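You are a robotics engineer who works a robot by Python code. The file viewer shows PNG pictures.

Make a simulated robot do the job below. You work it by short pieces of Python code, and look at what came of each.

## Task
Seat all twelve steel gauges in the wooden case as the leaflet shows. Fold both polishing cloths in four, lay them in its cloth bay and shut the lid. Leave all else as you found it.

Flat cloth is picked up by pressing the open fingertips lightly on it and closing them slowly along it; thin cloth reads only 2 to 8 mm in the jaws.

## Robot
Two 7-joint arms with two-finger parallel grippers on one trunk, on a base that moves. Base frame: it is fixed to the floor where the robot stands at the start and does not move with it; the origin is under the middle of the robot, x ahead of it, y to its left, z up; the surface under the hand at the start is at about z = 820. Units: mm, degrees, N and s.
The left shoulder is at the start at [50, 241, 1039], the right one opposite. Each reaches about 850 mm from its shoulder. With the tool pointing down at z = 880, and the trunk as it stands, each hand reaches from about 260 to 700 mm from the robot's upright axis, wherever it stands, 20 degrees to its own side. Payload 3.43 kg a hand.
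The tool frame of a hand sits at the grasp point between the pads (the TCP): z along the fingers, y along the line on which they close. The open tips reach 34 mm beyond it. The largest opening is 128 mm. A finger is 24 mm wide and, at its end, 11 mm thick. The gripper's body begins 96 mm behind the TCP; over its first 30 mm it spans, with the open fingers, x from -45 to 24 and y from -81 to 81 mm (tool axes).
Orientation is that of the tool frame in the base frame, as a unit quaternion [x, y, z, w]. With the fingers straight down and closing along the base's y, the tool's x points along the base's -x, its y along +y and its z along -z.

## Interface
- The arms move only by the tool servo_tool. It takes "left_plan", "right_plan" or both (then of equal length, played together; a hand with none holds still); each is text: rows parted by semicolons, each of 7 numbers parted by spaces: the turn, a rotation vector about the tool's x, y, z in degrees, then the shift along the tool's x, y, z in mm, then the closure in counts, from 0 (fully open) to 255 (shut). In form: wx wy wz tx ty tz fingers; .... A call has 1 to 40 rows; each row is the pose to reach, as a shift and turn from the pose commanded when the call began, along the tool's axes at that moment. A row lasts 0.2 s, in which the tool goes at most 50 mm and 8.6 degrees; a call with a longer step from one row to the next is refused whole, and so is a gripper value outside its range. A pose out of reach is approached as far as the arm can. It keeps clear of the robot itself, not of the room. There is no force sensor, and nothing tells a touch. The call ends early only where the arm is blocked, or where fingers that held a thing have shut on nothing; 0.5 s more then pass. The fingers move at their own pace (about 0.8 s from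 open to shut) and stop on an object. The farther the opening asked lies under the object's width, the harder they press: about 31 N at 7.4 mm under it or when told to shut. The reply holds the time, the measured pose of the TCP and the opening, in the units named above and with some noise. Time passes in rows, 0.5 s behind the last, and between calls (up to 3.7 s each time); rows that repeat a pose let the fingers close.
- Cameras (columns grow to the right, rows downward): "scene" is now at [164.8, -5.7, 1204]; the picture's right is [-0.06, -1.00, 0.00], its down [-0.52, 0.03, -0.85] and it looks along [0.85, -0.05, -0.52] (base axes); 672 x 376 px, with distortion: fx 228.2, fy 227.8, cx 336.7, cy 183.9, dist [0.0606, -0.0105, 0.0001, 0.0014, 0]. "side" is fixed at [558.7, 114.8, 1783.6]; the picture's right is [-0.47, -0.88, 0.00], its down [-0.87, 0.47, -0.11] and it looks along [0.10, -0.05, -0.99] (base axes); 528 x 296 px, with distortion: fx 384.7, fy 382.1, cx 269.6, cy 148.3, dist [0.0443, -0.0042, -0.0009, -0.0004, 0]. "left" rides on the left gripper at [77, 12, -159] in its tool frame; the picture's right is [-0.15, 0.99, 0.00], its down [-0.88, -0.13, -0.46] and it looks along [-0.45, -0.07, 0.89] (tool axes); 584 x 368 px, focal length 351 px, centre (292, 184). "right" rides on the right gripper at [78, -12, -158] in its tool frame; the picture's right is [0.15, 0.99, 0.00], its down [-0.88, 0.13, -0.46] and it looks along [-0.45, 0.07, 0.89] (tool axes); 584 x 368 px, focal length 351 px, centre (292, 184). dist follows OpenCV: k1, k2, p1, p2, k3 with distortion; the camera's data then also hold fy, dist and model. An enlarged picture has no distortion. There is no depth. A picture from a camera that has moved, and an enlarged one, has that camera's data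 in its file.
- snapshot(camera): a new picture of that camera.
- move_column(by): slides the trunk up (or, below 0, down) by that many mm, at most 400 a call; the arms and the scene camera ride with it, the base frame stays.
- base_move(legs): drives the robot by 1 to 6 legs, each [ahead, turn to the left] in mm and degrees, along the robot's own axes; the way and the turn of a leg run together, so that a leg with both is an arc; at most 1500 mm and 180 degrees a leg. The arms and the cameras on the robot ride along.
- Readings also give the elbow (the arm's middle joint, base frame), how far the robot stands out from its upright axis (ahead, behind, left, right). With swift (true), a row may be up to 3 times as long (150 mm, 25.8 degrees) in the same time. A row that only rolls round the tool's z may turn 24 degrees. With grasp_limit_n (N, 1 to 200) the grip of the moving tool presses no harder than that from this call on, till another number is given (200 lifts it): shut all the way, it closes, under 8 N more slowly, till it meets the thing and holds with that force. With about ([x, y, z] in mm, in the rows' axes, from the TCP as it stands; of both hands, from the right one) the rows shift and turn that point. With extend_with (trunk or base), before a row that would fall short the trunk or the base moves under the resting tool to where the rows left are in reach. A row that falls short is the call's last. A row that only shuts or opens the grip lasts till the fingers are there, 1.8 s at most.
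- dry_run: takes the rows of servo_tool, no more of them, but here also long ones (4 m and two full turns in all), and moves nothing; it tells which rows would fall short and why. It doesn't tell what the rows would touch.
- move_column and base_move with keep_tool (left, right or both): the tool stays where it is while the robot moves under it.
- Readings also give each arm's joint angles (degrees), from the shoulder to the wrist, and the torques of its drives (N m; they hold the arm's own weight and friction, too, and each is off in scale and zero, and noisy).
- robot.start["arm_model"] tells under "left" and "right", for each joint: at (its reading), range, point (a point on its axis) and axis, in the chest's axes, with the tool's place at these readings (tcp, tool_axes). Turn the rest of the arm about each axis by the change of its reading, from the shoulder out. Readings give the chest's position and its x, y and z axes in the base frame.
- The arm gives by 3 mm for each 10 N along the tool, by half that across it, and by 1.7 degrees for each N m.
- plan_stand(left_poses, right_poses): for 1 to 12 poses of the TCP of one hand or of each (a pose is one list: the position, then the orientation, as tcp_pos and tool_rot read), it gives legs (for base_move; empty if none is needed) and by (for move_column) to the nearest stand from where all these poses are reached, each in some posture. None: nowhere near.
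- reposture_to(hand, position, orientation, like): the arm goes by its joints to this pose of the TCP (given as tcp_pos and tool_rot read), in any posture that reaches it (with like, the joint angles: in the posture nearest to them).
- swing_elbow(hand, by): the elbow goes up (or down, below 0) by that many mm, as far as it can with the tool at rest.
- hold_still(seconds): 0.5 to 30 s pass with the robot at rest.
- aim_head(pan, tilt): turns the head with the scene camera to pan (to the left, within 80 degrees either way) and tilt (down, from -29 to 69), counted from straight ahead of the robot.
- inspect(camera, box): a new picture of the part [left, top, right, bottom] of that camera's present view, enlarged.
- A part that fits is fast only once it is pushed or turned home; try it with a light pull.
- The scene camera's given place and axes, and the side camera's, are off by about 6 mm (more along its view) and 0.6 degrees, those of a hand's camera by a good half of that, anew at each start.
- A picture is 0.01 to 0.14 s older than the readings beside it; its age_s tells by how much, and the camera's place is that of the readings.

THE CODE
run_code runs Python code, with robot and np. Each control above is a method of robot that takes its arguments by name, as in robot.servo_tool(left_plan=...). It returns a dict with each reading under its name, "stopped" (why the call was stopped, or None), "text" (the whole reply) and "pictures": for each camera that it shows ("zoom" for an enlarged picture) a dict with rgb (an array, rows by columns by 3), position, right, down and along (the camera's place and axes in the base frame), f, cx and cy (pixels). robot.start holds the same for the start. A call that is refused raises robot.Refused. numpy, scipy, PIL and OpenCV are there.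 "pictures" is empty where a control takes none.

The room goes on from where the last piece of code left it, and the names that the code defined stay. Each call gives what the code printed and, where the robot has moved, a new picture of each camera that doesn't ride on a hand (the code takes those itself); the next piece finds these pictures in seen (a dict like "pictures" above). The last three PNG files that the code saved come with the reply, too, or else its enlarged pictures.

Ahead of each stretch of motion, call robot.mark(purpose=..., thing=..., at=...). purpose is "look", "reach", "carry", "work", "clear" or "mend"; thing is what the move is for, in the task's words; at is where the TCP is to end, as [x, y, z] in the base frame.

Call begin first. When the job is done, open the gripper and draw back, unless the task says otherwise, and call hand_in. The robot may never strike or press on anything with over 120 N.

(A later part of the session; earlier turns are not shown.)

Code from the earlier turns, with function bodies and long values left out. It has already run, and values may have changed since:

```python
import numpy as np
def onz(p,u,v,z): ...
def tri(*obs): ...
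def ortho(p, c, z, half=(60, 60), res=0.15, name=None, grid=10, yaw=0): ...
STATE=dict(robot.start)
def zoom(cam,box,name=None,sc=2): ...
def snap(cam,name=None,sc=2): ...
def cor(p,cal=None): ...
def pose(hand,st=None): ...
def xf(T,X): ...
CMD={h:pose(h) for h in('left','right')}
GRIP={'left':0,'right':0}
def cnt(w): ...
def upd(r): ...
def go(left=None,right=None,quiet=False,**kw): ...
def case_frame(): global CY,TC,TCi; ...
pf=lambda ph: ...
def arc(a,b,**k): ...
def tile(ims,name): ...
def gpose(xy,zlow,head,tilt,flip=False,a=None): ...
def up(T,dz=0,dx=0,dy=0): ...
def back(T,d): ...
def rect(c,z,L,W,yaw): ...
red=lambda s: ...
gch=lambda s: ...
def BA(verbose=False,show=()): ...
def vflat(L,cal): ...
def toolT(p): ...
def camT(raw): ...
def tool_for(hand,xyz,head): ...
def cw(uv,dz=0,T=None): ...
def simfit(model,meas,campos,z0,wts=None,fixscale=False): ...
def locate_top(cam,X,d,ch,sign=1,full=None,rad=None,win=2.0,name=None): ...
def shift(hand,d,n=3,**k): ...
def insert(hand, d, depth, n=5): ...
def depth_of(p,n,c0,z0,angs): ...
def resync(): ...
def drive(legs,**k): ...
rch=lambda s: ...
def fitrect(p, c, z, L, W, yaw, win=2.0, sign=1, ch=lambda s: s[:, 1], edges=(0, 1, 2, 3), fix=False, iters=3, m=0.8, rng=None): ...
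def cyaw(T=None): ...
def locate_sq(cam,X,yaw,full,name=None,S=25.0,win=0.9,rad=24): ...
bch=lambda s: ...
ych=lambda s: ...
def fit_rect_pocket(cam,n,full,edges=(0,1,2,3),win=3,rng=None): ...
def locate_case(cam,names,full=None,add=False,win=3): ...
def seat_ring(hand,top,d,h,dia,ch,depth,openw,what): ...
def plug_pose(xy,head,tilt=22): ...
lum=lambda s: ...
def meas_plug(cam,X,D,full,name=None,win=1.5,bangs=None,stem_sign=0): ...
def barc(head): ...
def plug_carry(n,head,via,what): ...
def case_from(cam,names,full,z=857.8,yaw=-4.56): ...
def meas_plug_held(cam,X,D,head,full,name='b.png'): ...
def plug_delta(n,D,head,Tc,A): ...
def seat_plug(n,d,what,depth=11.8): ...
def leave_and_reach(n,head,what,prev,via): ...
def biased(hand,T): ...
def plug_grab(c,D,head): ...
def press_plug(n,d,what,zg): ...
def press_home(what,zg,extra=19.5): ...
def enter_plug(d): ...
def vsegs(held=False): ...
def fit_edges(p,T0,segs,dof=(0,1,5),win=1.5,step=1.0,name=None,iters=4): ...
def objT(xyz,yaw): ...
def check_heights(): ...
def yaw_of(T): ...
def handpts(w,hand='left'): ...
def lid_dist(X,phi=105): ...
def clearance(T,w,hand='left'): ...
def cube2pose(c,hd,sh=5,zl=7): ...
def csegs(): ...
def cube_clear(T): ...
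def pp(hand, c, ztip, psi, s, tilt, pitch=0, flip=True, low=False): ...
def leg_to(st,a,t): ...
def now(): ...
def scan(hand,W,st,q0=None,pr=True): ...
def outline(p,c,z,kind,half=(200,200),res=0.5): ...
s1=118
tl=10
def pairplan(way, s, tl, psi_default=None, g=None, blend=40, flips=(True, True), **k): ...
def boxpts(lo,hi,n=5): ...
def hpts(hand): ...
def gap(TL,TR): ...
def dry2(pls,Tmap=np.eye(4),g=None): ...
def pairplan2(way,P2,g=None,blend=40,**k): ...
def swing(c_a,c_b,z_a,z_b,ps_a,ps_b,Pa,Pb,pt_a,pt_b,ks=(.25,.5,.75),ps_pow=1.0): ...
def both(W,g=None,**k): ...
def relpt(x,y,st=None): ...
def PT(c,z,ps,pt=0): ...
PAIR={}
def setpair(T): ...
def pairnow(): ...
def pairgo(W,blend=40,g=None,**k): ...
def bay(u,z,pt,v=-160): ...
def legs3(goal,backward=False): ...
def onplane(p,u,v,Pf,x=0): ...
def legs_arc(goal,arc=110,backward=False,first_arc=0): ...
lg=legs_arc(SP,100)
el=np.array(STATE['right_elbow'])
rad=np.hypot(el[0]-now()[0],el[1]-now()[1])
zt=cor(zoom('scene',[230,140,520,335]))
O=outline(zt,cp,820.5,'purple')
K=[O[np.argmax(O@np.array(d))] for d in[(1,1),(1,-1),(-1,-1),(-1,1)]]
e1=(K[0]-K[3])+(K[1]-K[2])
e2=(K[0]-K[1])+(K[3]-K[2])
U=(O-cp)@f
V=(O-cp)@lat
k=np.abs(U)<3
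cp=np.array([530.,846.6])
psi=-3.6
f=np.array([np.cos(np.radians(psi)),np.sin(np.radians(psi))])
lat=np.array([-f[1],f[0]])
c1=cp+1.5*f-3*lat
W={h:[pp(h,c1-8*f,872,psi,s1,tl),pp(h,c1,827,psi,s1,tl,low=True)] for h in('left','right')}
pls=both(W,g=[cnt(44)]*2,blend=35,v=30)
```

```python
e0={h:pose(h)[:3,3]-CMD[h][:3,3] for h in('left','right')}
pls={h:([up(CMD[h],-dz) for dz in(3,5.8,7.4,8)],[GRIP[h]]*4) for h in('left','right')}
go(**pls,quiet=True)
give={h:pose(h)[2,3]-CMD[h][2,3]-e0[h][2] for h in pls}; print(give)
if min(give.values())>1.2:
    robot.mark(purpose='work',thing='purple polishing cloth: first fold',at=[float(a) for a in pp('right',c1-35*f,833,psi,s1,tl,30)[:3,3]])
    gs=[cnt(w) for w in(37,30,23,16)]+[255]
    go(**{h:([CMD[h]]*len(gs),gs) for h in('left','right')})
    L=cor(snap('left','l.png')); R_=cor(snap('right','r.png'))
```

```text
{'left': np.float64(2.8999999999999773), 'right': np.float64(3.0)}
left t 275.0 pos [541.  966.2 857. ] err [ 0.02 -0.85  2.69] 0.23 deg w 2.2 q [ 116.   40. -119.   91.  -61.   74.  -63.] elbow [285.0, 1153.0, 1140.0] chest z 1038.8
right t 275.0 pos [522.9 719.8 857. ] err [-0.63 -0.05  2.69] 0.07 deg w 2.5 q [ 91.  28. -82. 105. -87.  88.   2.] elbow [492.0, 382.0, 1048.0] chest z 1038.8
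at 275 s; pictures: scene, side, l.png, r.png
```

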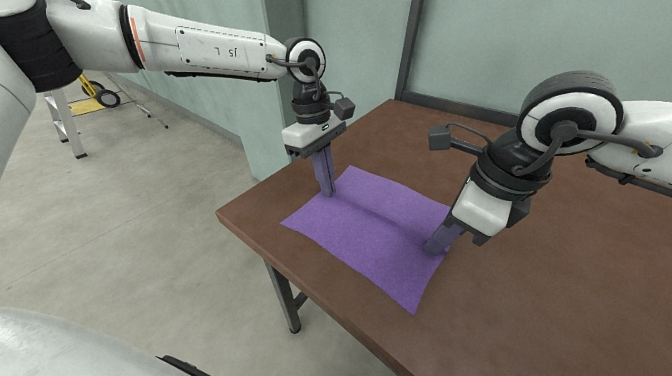

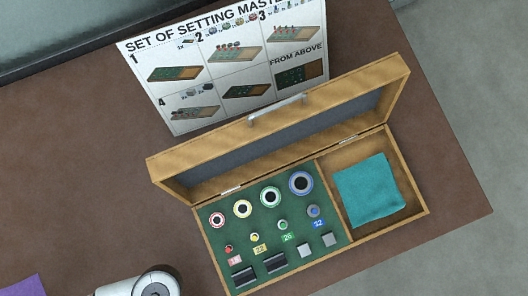

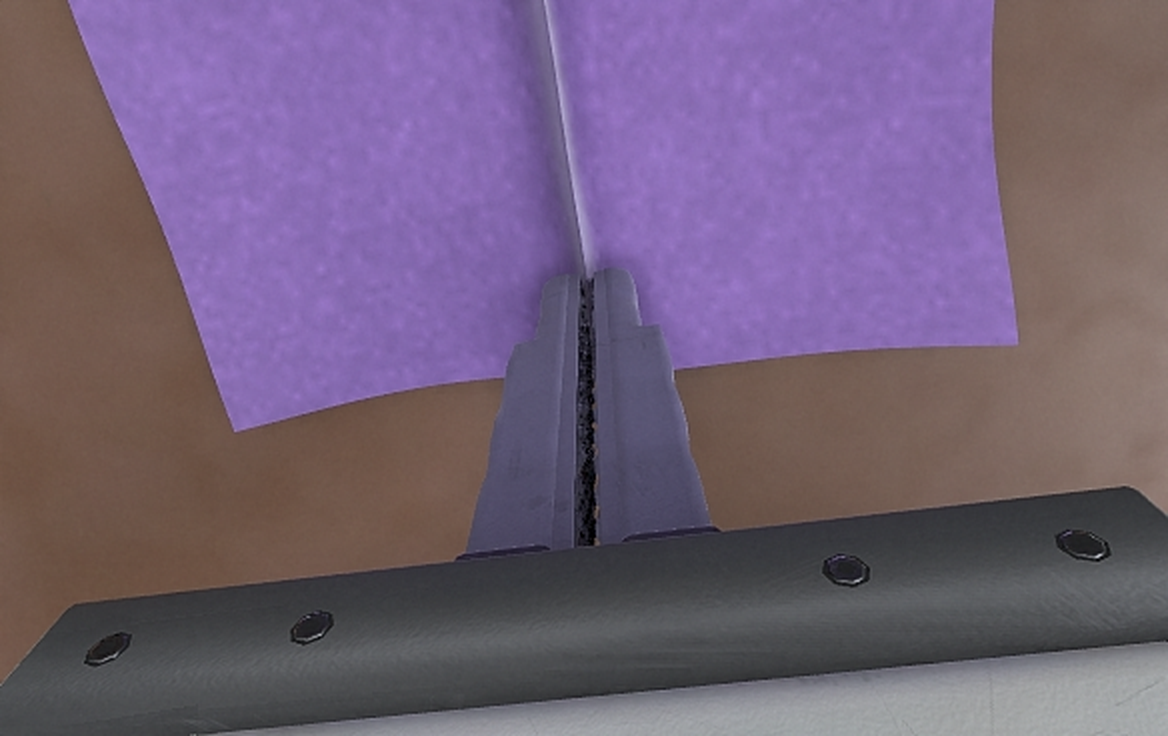

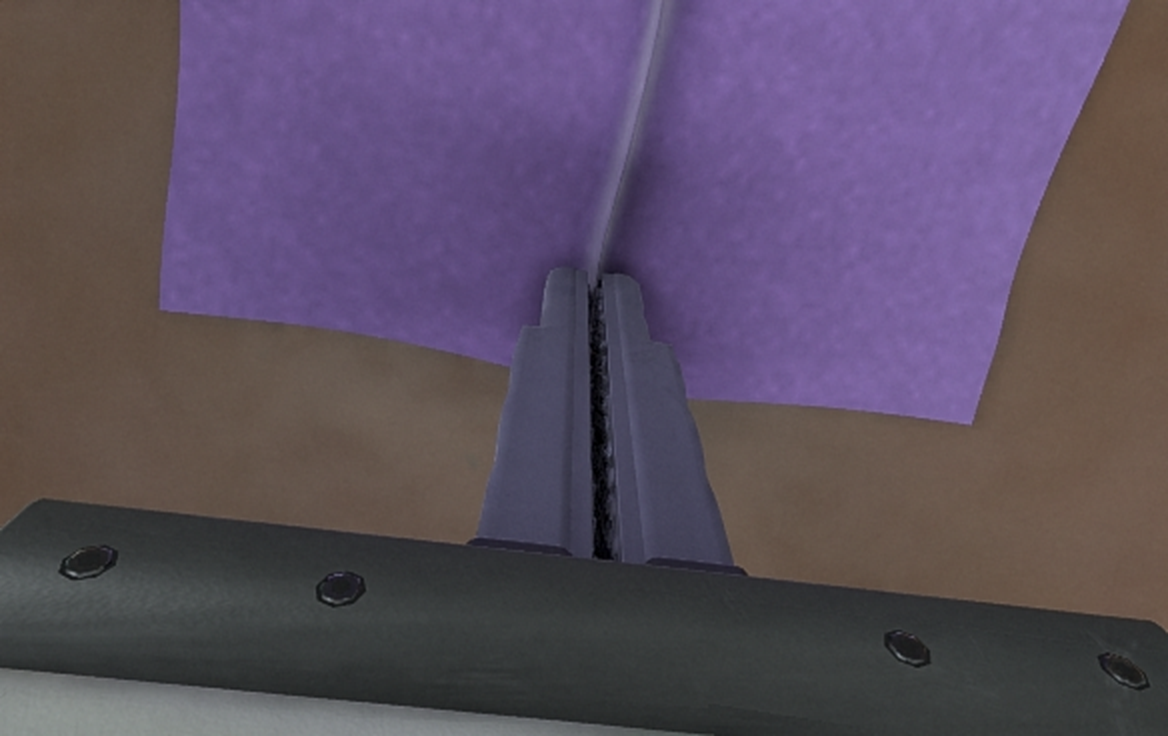

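```python
c2=c1+7*f-5*lat
setpair(PT(c1,820.8,psi))
up_=[PT(c1+15*f,880,psi,3),PT(c2+115*f,968,psi,15)]
dn_=[PT(c2+100*f,943,psi,18),PT(c2+20*f,880,psi,26),PT(c2-42*f,831.5,psi,31)]
pa,Ta=pairgo(up_,blend=50,v=26)
print(dry2({h:([T@PAIR[h] for T in up_+dn_],[255]*5) for h in PAIR}))
for h in PAIR: scan(h,[T@PAIR[h] for T in up_+dn_],now())
go(**pa)
z=zoom('scene',[280,80,550,285],'a.png')
```

```text
every row is in reach
  left [ 112.   42. -103.   88.  -66.   85.  -60.] e 0.0 el [ 285. 1158. 1127.] wr rel [504. 236. 107.]
  left [113.  29. -96.  65. -70.  86. -69.] e 0.0 el [ 326. 1107. 1148.] wr rel [553. 218. 187.]
  left [111.  36. -94.  77. -75.  81. -64.] e 0.0 el [ 308. 1137. 1130.] wr rel [526. 225. 158.]
  left [103.  57. -91. 112. -89.  71. -50.] e 0.0 el [ 229. 1205. 1081.] wr rel [415. 254.  81.]
  left [  93.   71.  -88.  131. -102.   64.  -43.] e 0.0 el [ 163. 1230. 1045.] wr rel [335. 275.  22.]
  right [105.  27. -89. 102. -78.  85.  -0.] e 0.0 el [ 483.  382. 1113.] wr rel [419. -83. 107.]
  right [116.  24. -93.  84. -79.  87. -16.] e 0.0 el [ 468.  396. 1164.] wr rel [ 468. -101.  186.]
  right [116.  26. -95.  94. -83.  82.  -9.] e 0.0 el [ 467.  384. 1161.] wr rel [441. -93. 157.]
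  right [115.  27. -99. 120. -97.  79.  17.] e 0.0 el [ 468.  384. 1158.] wr rel [330. -65.  80.]
  right [ 115.   18. -105.  133. -108.   81.   40.] e 0.0 el [ 475.  431. 1160.] wr rel [250. -44.  21.]
left t 277.5 pos [ 654.4  954.1 1001.4] err [ 0.69 -0.85  0.54] 0.26 deg w 2.2 q [ 121.   27. -110.   64.  -59.   80.  -72.] elbow [317.0, 1096.0, 1178.0] chest z 1037.9
right t 277.5 pos [ 636.7  707.3 1000.4] err [ 0.38 -0.45  0.03] 0.25 deg w 2.5 q [106.  24. -78.  84. -89.  96. -15.] elbow [485.0, 403.0, 1121.0] chest z 1037.9
at 278 s; pictures: scene, side, a.png
```

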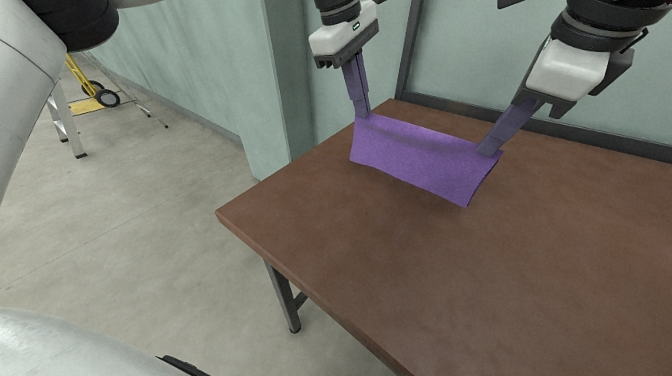

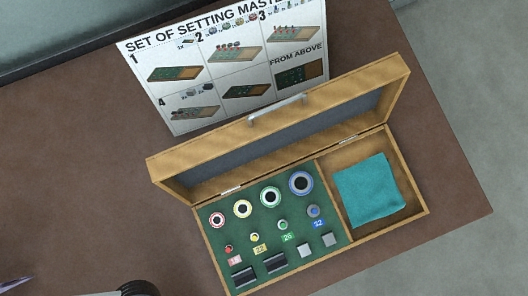

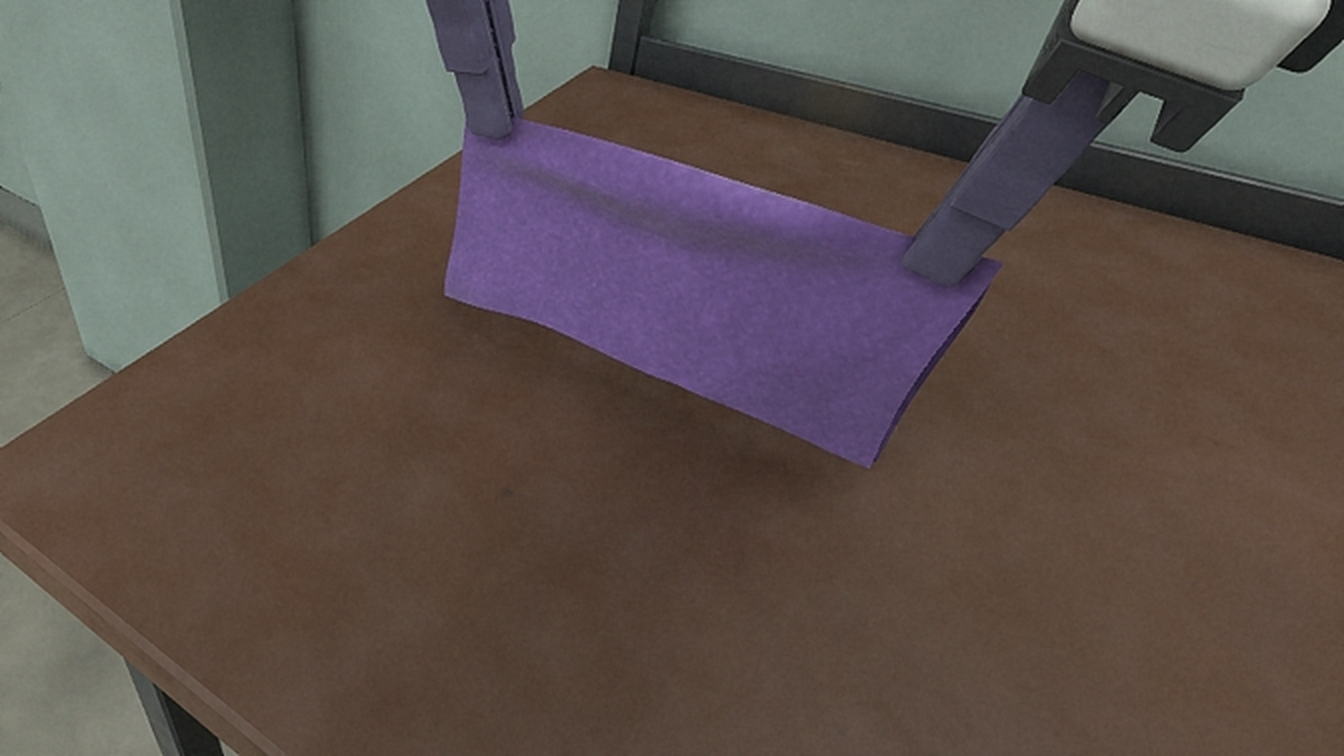

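```python
pb,Tb_=pairgo(dn_,blend=40,v=20)
print(dry2(pb))
go(**pb)
L=cor(snap('left','l.png')); R_=cor(snap('right','r.png'))
```

```text
every row is in reach
left t 281.6 pos [488.6 965.1 861. ] err [ 0.35 -0.26 -0.2 ] 0.59 deg w 2.2 q [ 124.   66. -123.  131.  -98.   53.  -41.] elbow [162.0, 1223.0, 1106.0] chest z 1037.4
right t 281.6 pos [470.5 717.9 859.6] err [-0.56 -0.24 -0.62] 0.24 deg w 2.5 q [  98.   20.  -92.  133. -114.   96.   34.] elbow [496.0, 422.0, 1078.0] chest z 1037.4
at 282 s; pictures: scene, side, l.png, r.png
```

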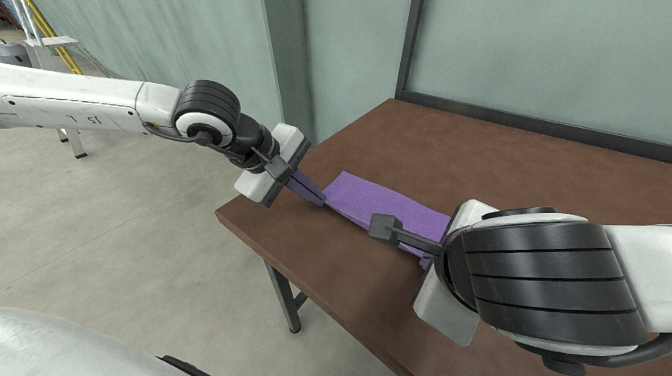

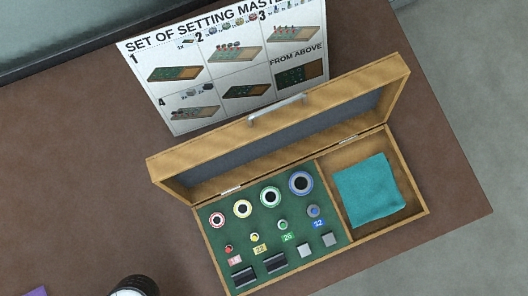

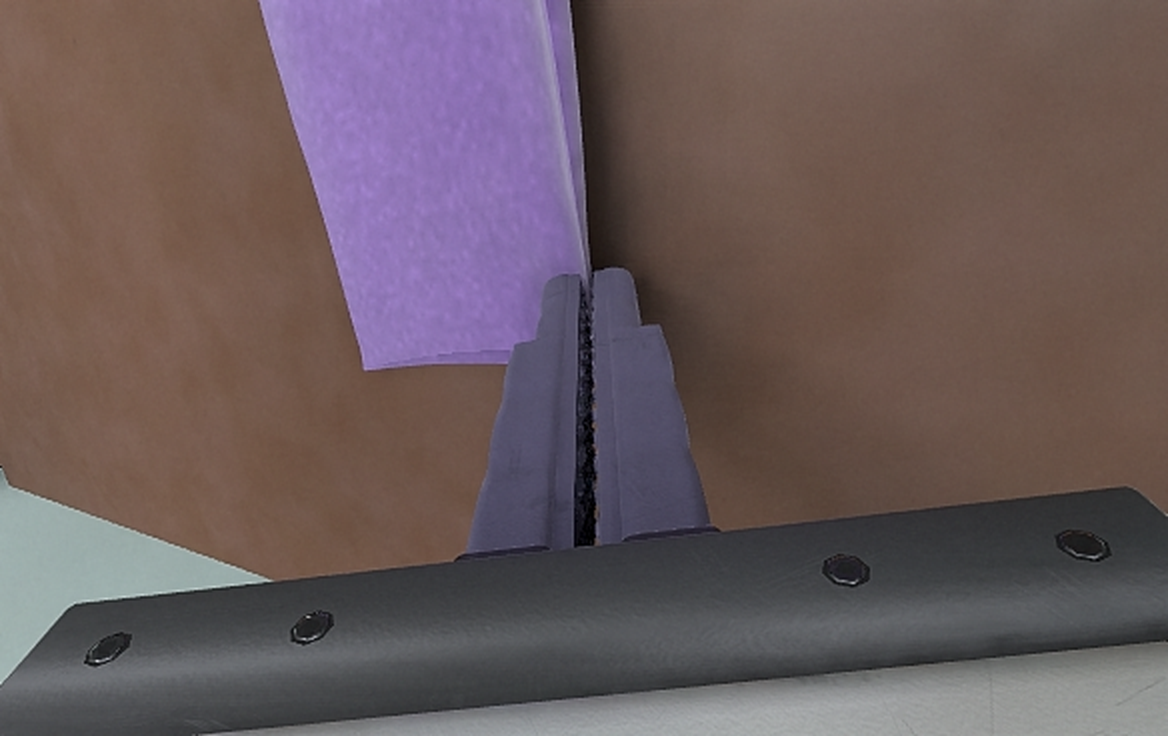

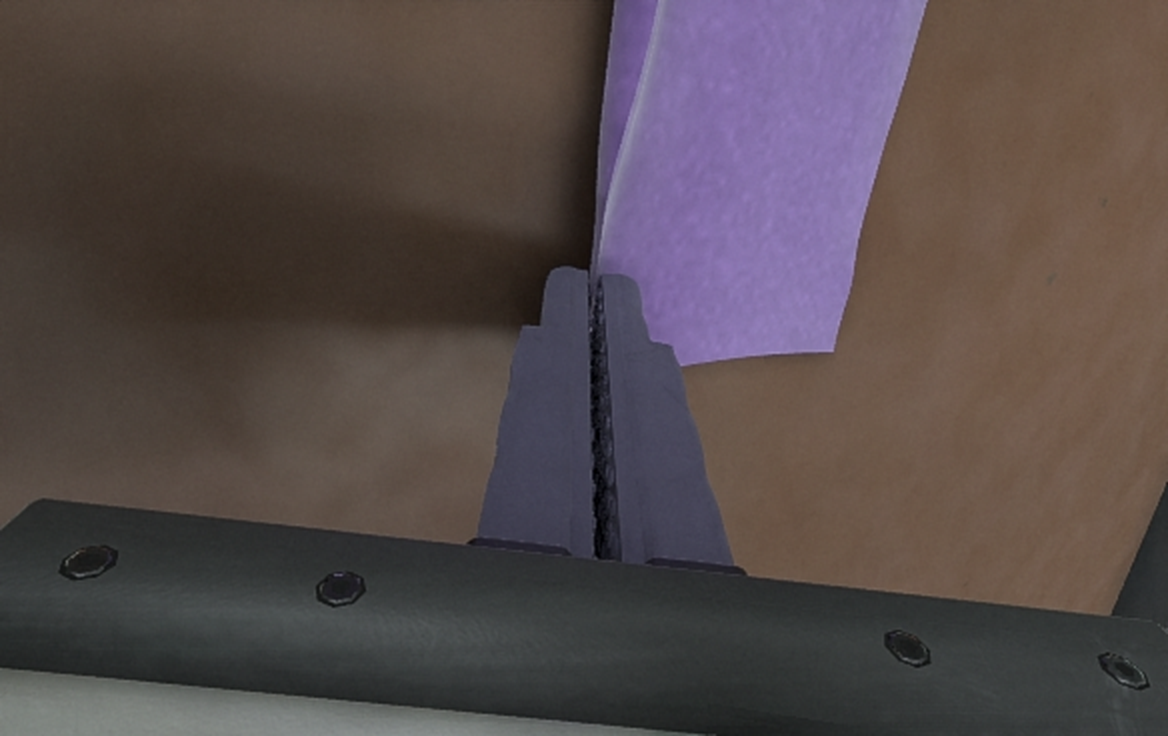

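```python
robot.mark(purpose='clear',thing='purple polishing cloth, folded once',at=[float(a) for a in up(back(CMD['right'],25),10)[:3,3]])
go(**{h:([up(CMD[h],1.5),up(CMD[h],3),up(CMD[h],3),up(back(CMD[h],6),4),up(back(CMD[h],18),7),up(back(CMD[h],26),10)],[cnt(18)]*6) for h in('left','right')})
c3=c2-42*f+57*f+1.1*lat; ps3=psi-89.2
P2={'left':(43.5,17),'right':(42,28)}
tips={h:xf(CMD[h],[0,0,34])[0] for h in CMD}; ca=(tips['left']+tips['right'])[:2]/2
W=swing(ca,c3,862,860,psi,ps3,{'left':(122,10),'right':(122,10)},P2,31,0,ks=(.3,.6,.88))
for h in W: W[h].append(pp(h,c3,835,ps3,*P2[h],0,True,True))
pls=both(W,g=[cnt(50)]*4,blend=25)
print(dry2(pls)); print([gap(a,b) for a,b in zip(pls['left'][0],pls['right'][0])])
for h in pls: scan(h,pls[h][0][1::4]+[pls[h][0][-1]],now())
S=cor(zoom('scene',[280,140,500,300],'a.png'))
```

```text
left t 283.1 pos [474.9 970.7 893.2] err [-0.47  0.01  0.05] 0.33 deg w 18.4 q [ 128.   70. -120.  133.  -92.   58.  -44.] elbow [140.0, 1227.0, 1104.0] chest z 1037.4
right t 283.1 pos [457.2 714.3 892.2] err [-0.42 -0.17  0.03] 0.26 deg w 18.4 q [ 101.   20.  -86.  134. -108.   99.   34.] elbow [493.0, 424.0, 1097.0] chest z 1037.4
every row is in reach
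[91, 87, 85, 86, 88, 88, 88, 88, 87, 83, 74, 64, 54, 45, 38, 36]
  left [109.  66. -99. 123. -86.  65. -57.] e 0.0 el [ 179. 1223. 1082.] wr rel [367. 277.  63.]
  left [103.  43. -94.  90. -68.  81. -91.] e 0.0 el [ 293. 1163. 1090.] wr rel [504. 230.  81.]
  left [ 103.   16.  -99.   56.  -62.   99. -120.] e 0.0 el [ 377. 1047. 1104.] wr rel [590. 131.  84.]
  left [ 101.   -0. -100.   39.  -66.  107. -148.] e 0.0 el [ 401.  965. 1094.] wr rel [601.  49.  71.]
  left [ 100.   -1. -100.   39.  -68.  106. -153.] e 0.0 el [ 403.  958. 1087.] wr rel [598.  37.  58.]
  right [115.  17. -96. 131. -99.  85.  45.] e 0.0 el [ 473.  433. 1164.] wr rel [243. -34.  59.]
  right [116.  14. -96. 124. -94.  80.  67.] e 0.0 el [ 470.  452. 1172.] wr rel [260.  -9.  71.]
  right [116.   8. -97. 118. -96.  78.  93.] e 0.0 el [ 469.  481. 1173.] wr rel [271.  20.  67.]
  right [ 116.   -5. -102.  100.  -93.   83.  112.] e 0.0 el [ 454.  551. 1169.] wr rel [304.  94.  52.]
  right [ 114.   -8. -103.   95.  -93.   84.  116.] e 0.0 el [ 453.  565. 1159.] wr rel [316. 108.  40.]
at 283 s; pictures: scene, side, a.png
```

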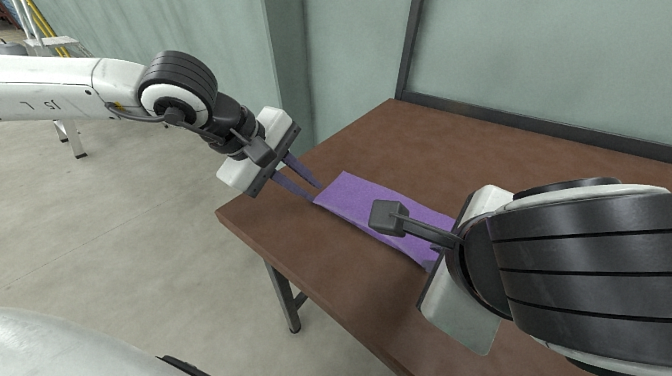

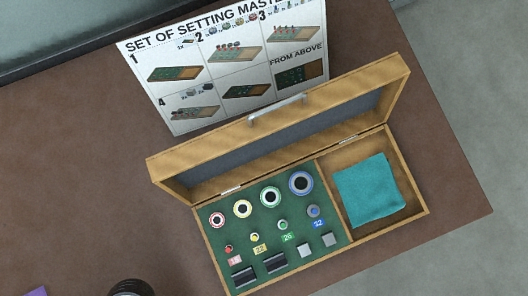

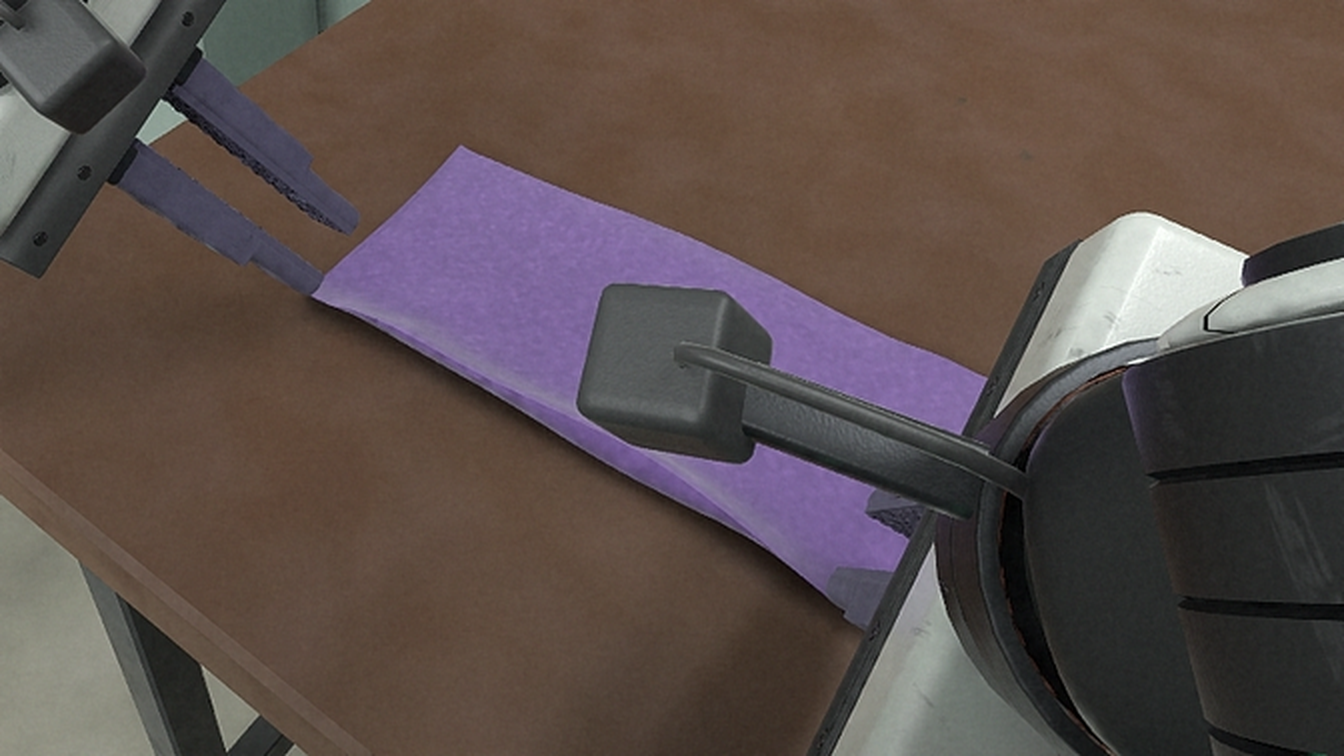

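```python
robot.mark(purpose='reach',thing='purple polishing cloth, for the second fold',at=[float(a) for a in pp('right',c3,821,ps3,*P2['right'],0,True,True)[:3,3]])
go(**pls)
L=cor(snap('left','l.png')); R_=cor(snap('right','r.png')); S=cor(zoom('scene',[290,160,490,290],'a.png'))
```

```text
left t 286.7 pos [606.4 833.6 870.4] err [ 0.1  -0.13 -0.18] 0.29 deg w 49.3 q [ 102.   -3. -109.   38.  -60.  104. -155.] elbow [401.0, 951.0, 1097.0] chest z 1037.4
right t 286.7 pos [495.  841.  869.8] err [-0.13 -0.07 -0.15] 0.27 deg w 49.3 q [ 100.   -6.  -91.   95. -106.   99.  113.] elbow [476.0, 562.0, 1090.0] chest z 1037.4
at 287 s; pictures: scene, side, l.png, r.png, a.png
```

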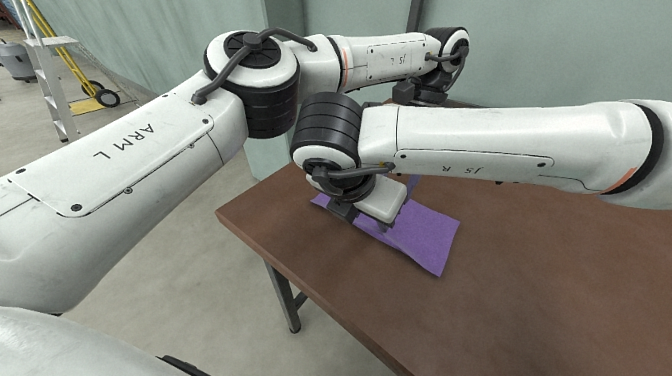

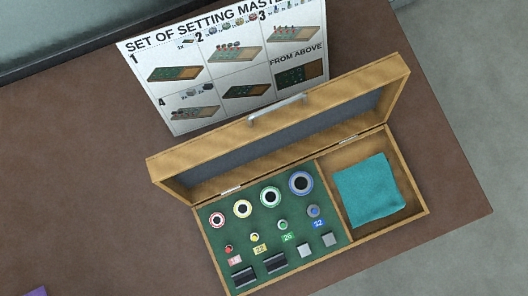

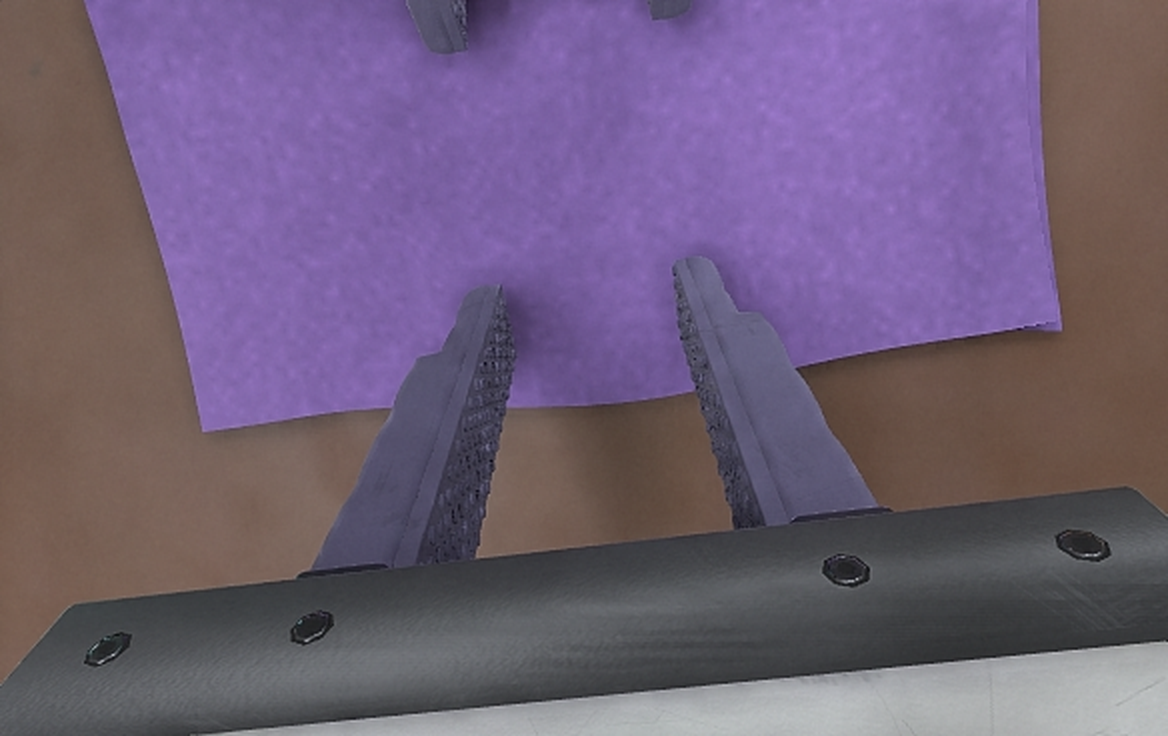

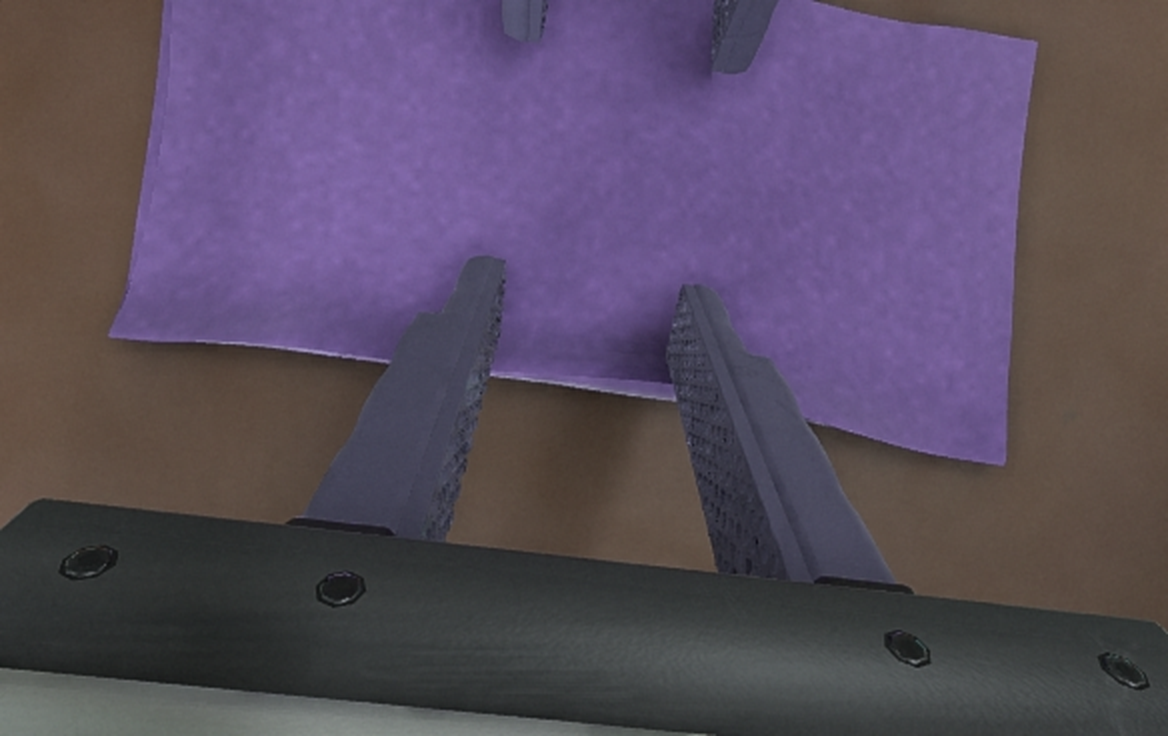

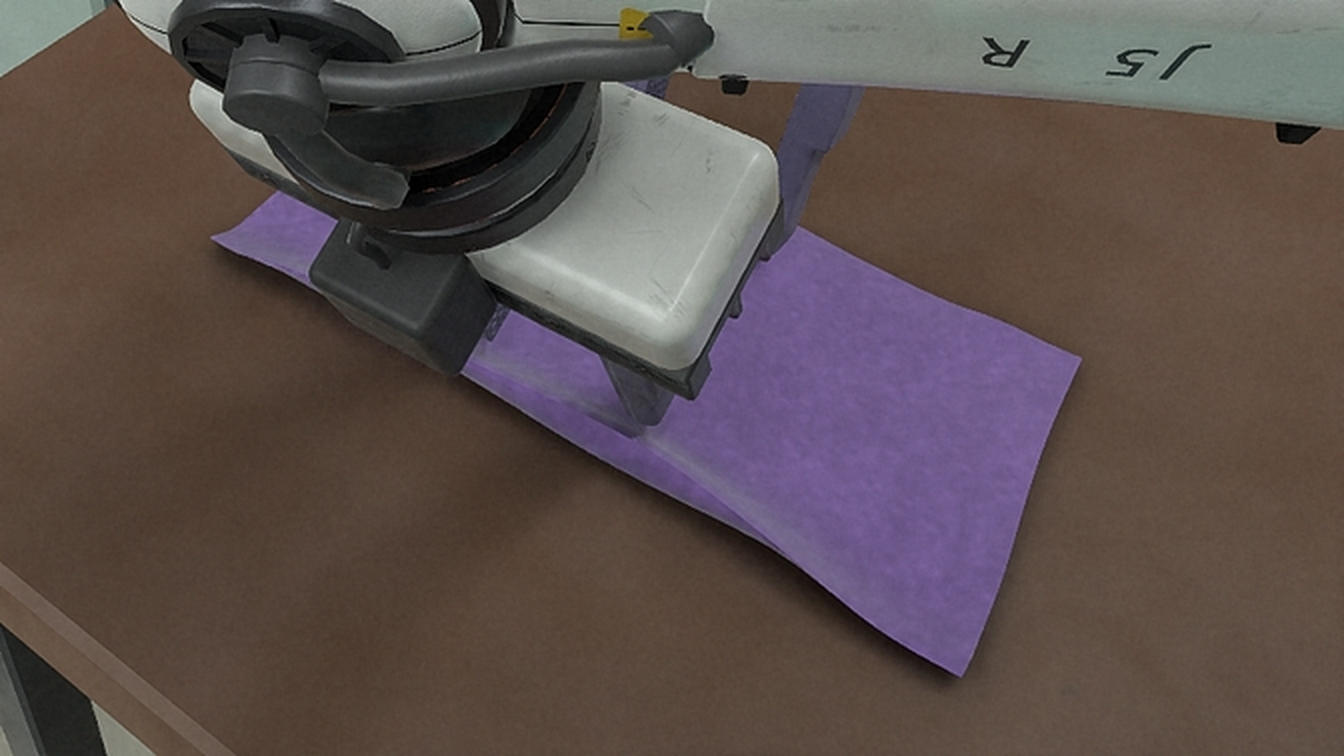

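```python
f3=np.array([np.cos(np.radians(ps3)),np.sin(np.radians(ps3))]); l3=np.array([-f3[1],f3[0]])
for h,p,pts,e_,zz in(('left',L,[(202,432),(1061,329)],(600,405),821),('right',R_,[(108,336),(1005,465)],(580,383),830)):
    Xs=[onz(p,u/2,v/2,zz) for u,v in pts]; tip=xf(pose(h),[0,1.9 if h=='left' else 0,34])[0]; E=onz(p,e_[0]/2,e_[1]/2,zz)
    print(h,np.round(Xs,1),'off along f',round(float(((Xs[0]+Xs[1])/2-tip)[:2]@f3),1),'edge from tip centre',round(float((E-tip)[:2]@l3),1),tip)
print(tri((S,211/2,237/2),(R_,108/2,336/2)),tri((S,961/2,677/2),(R_,1005/2,465/2)),tri((S,1081/2,358/2),(R_,1037/2,42/2),(L,202/2,432/2)))
# lip top line: right camera row through (500,374),(660,384); scene line (500,362),(610,418)
for zz in(826,830,834,838,842):
    a=[onz(R_,u/2,v/2,zz) for u,v in[(500,374),(660,383)]]; b=[onz(S,u/2,v/2,zz) for u,v in[(500,364),(610,418)]]
    print(zz,np.round([(x-tip)[:2]@l3 for x in a],1),np.round([(x-tip)[:2]@l3 for x in b],1))
z=zoom('right',[220,110,370,220],'a.png')
```

```text
left [[614.  695.1 821. ]
 [630.3 975.9 821. ]] off along f -0.7 edge from tip centre 32.5 [596.42 836.02 837.93]
right [[492.9 979.4 830. ]
 [474.  703.9 830. ]] off along f -0.2 edge from tip centre -21.2 [510.89 840.1  839.76]
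(array([492.96, 979.8 , 827.78]), [0.8, 0.8]) (array([473.46, 700.4 , 824.74]), [0.2, 0.2]) (array([614.39, 695.93, 821.3 ]), [0.3, 0.9, 0.7])
826 [-21.6 -18.1] [-12.1 -10.3]
830 [-21.5 -18.1] [-15.1 -13.2]
834 [-21.5 -18.2] [-18.  -16.2]
838 [-21.5 -18.2] [-20.9 -19.1]
842 [-21.5 -18.3] [-23.8 -22. ]
at 287 s; pictures: a.png
```

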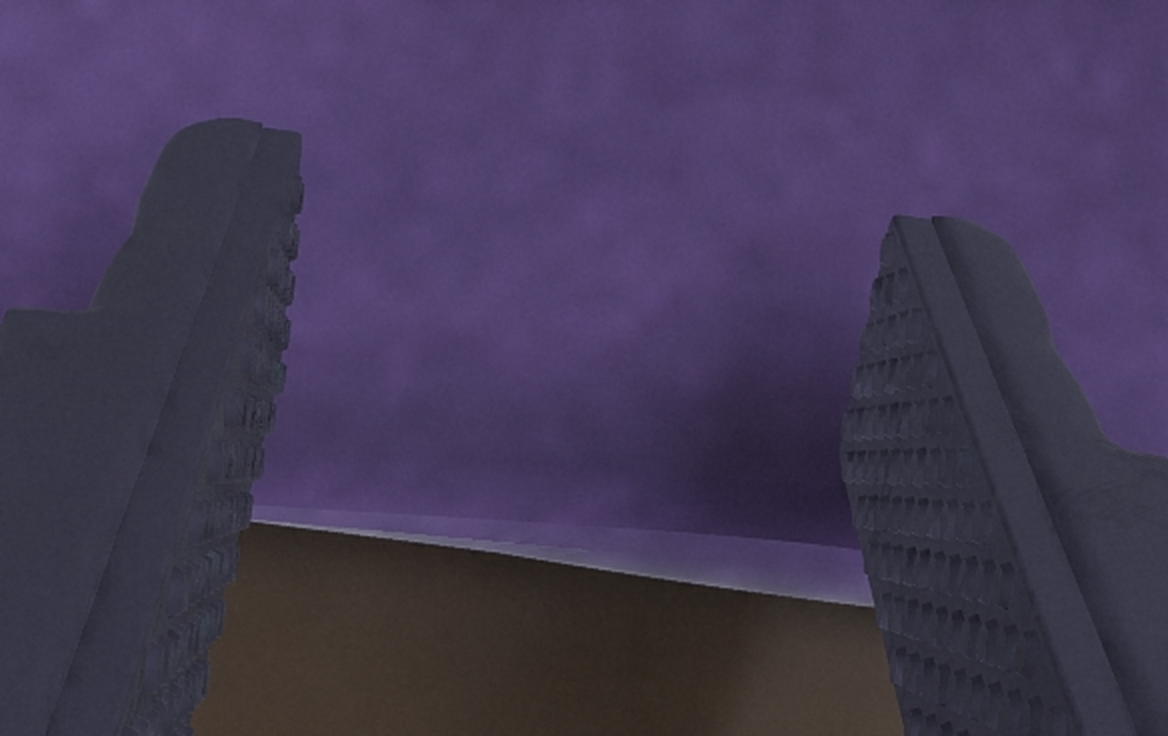

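```python
e0={h:pose(h)[:3,3]-CMD[h][:3,3] for h in('left','right')}
sh={'left':0*l3,'right':3.5*f3+1.0*l3}
DZ={'left':14.8,'right':15.2}
pls={h:([up(CMD[h],-DZ[h]*a,*(sh[h]*k)) for a,k in((.25,.7),(.55,1),(.8,1),(.94,1),(1,1))],[GRIP[h]]*5) for h in('left','right')}
go(**pls,quiet=True)
give={h:pose(h)[2,3]-CMD[h][2,3]-e0[h][2] for h in pls}; print(give)
if min(give.values())>1.2:
    robot.mark(purpose='work',thing='purple polishing cloth: second fold',at=[float(a) for a in up(CMD['right'],200)[:3,3]])
    gs=[cnt(w) for w in(43,36,29,22,15)]+[255]
    go(**{h:([CMD[h]]*len(gs),gs) for h in('left','right')})
L=cor(snap('left','l.png')); R_=cor(snap('right','r.png')); z=zoom('scene',[290,160,490,290],'a.png')
```

```text
{'left': np.float64(2.699999999999932), 'right': np.float64(3.1000000000001364)}
left t 295.3 pos [605.8 833.7 858.5] err [-0.5  -0.03  2.72] 0.15 deg w 4.0 q [ 101.   -2. -109.   39.  -61.  102. -154.] elbow [402.0, 954.0, 1091.0] chest z 1037.4
right t 295.3 pos [496.3 837.5 857.5] err [ 0.34 -0.02  2.75] 0.28 deg w 6.1 q [  99.   -5.  -92.   96. -107.   98.  114.] elbow [479.0, 558.0, 1084.0] chest z 1037.4
at 295 s; pictures: scene, side, l.png, r.png, a.png
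```

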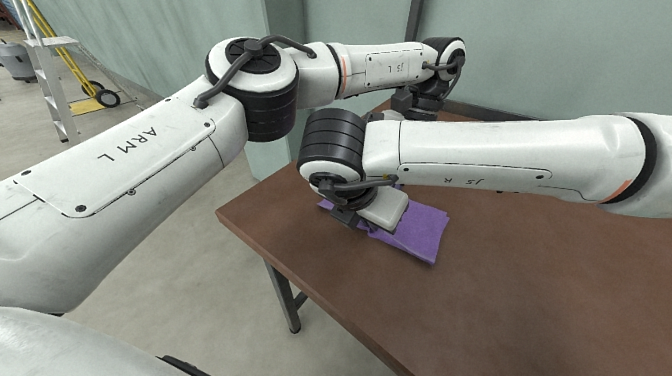

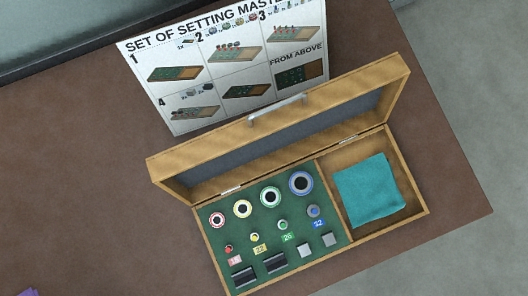

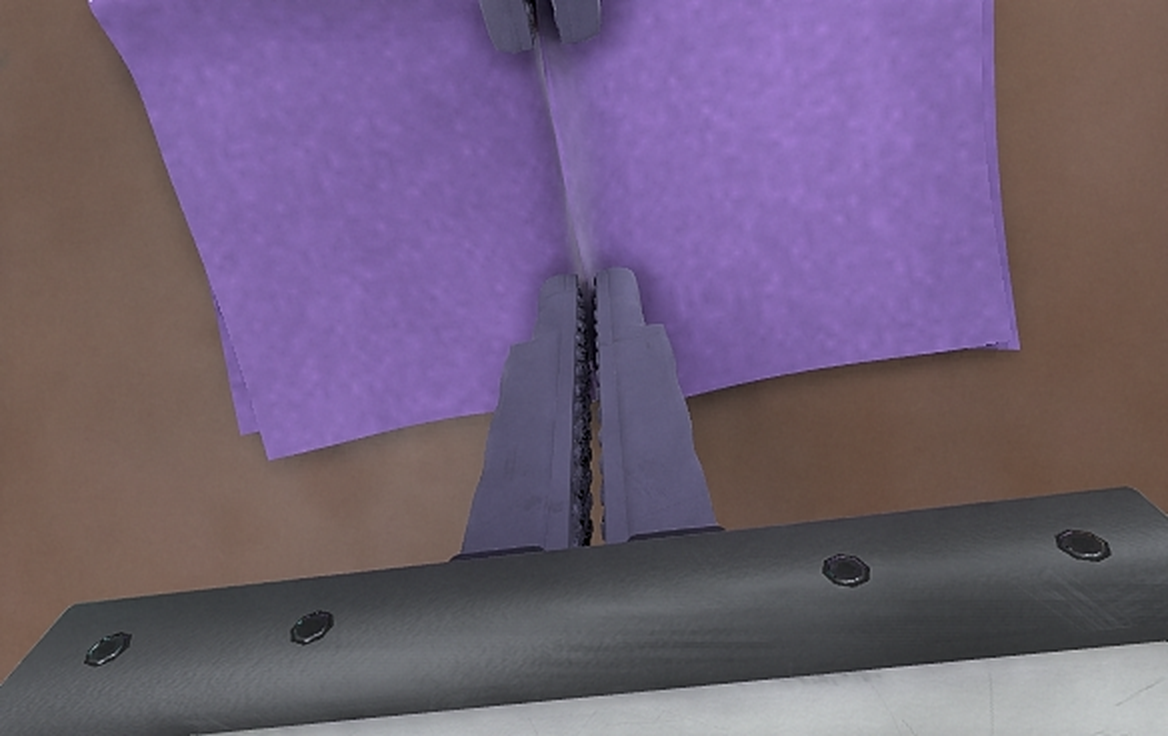

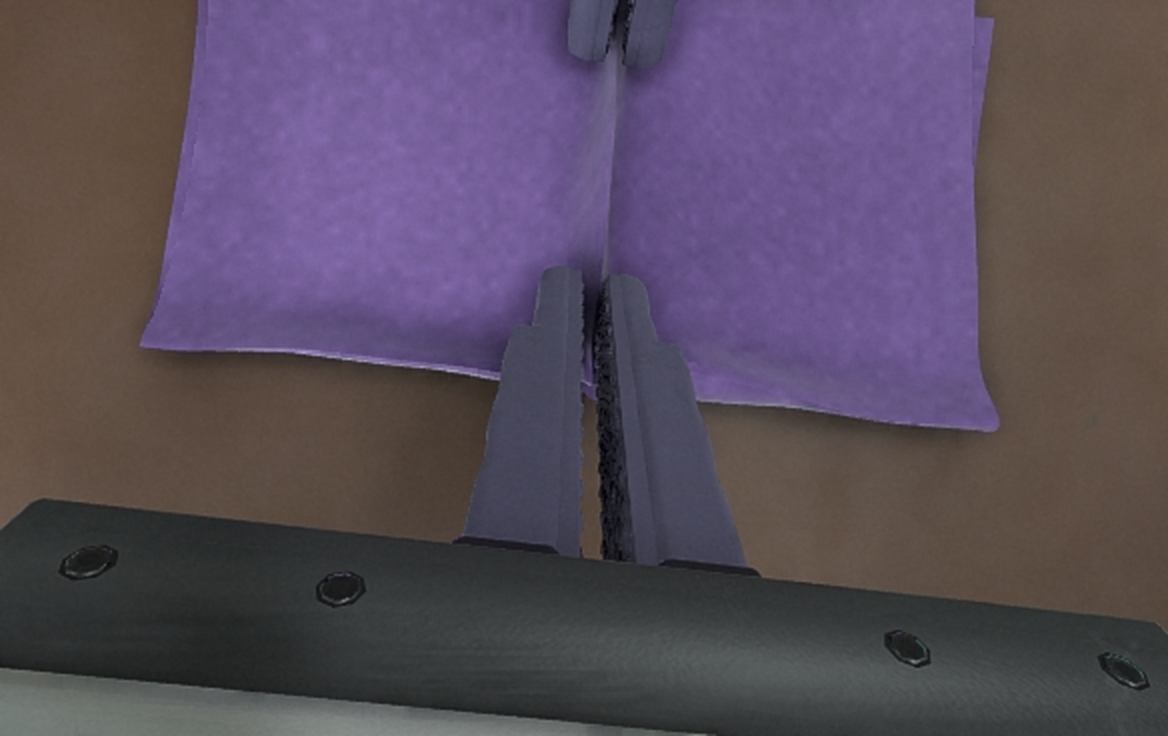

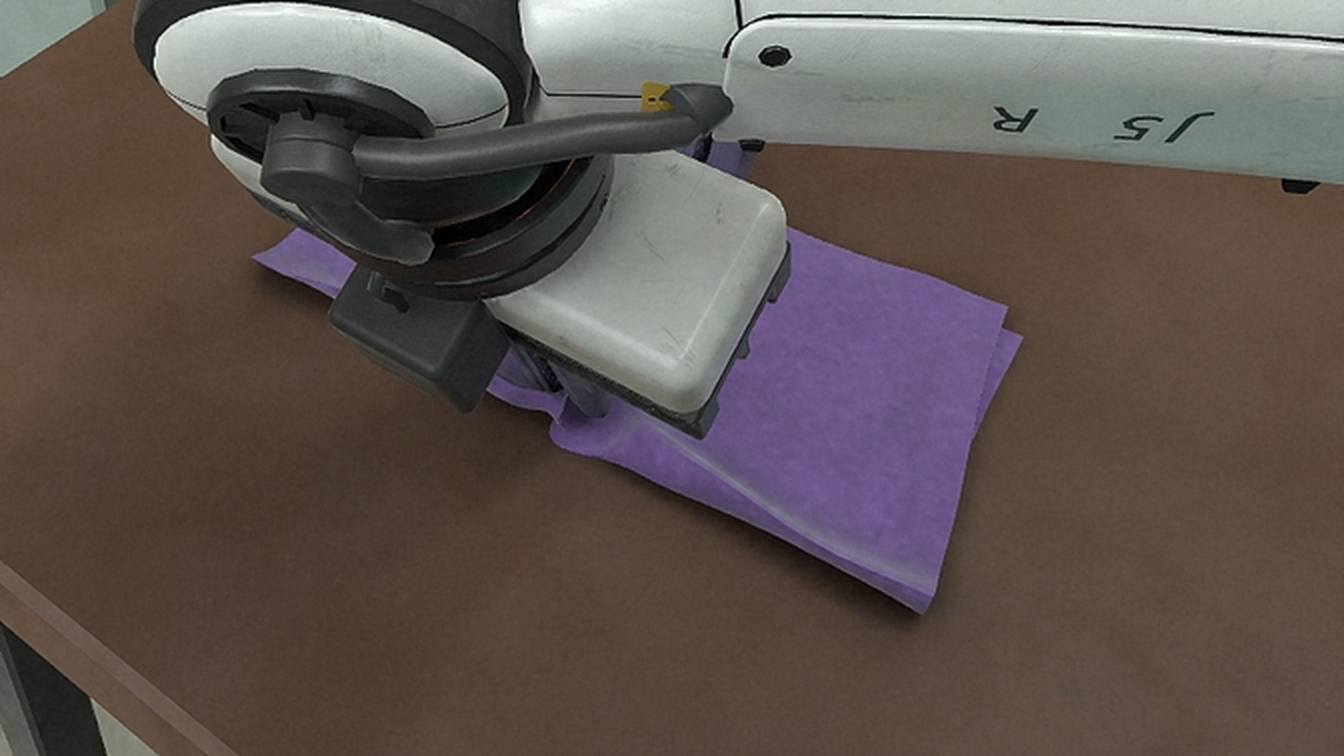

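```python
tipL=xf(CMD['left'],[0,1.9,34])[0]; tipR=xf(CMD['right'],[0,0,34])[0]; c4=(tipL+tipR)[:2]/2
setpair(PT(c4,820,ps3)); hd0=now()[2]
way=[PT(c4+[-5,0],885,ps3+2),PT(c4+[-24,-12],965,ps3+14)]
pls,Ts=pairgo(way,blend=35,v=22,w=6.5)
print(dry2(pls),len(Ts))
go(**pls)
L=cor(snap('left','l.png')); R_=cor(snap('right','r.png')); z=zoom('scene',[290,110,490,280],'a.png')
```

```text
every row is in reach 9
left t 297.6 pos [ 581.4  834.2 1000.9] err [-0.01 -0.22  0.12] 0.34 deg w 4.0 q [ 114.   -0. -103.   38.  -53.  114. -139.] elbow [380.0, 962.0, 1160.0] chest z 1037.9
right t 297.6 pos [474.  811.1 999.7] err [ 0.58 -0.31 -0.05] 0.35 deg w 2.2 q [117.   4. -82. 102. -90.  98.  98.] elbow [461.0, 507.0, 1180.0] chest z 1037.9
at 299 s; pictures: scene, side, l.png, r.png, a.png
```

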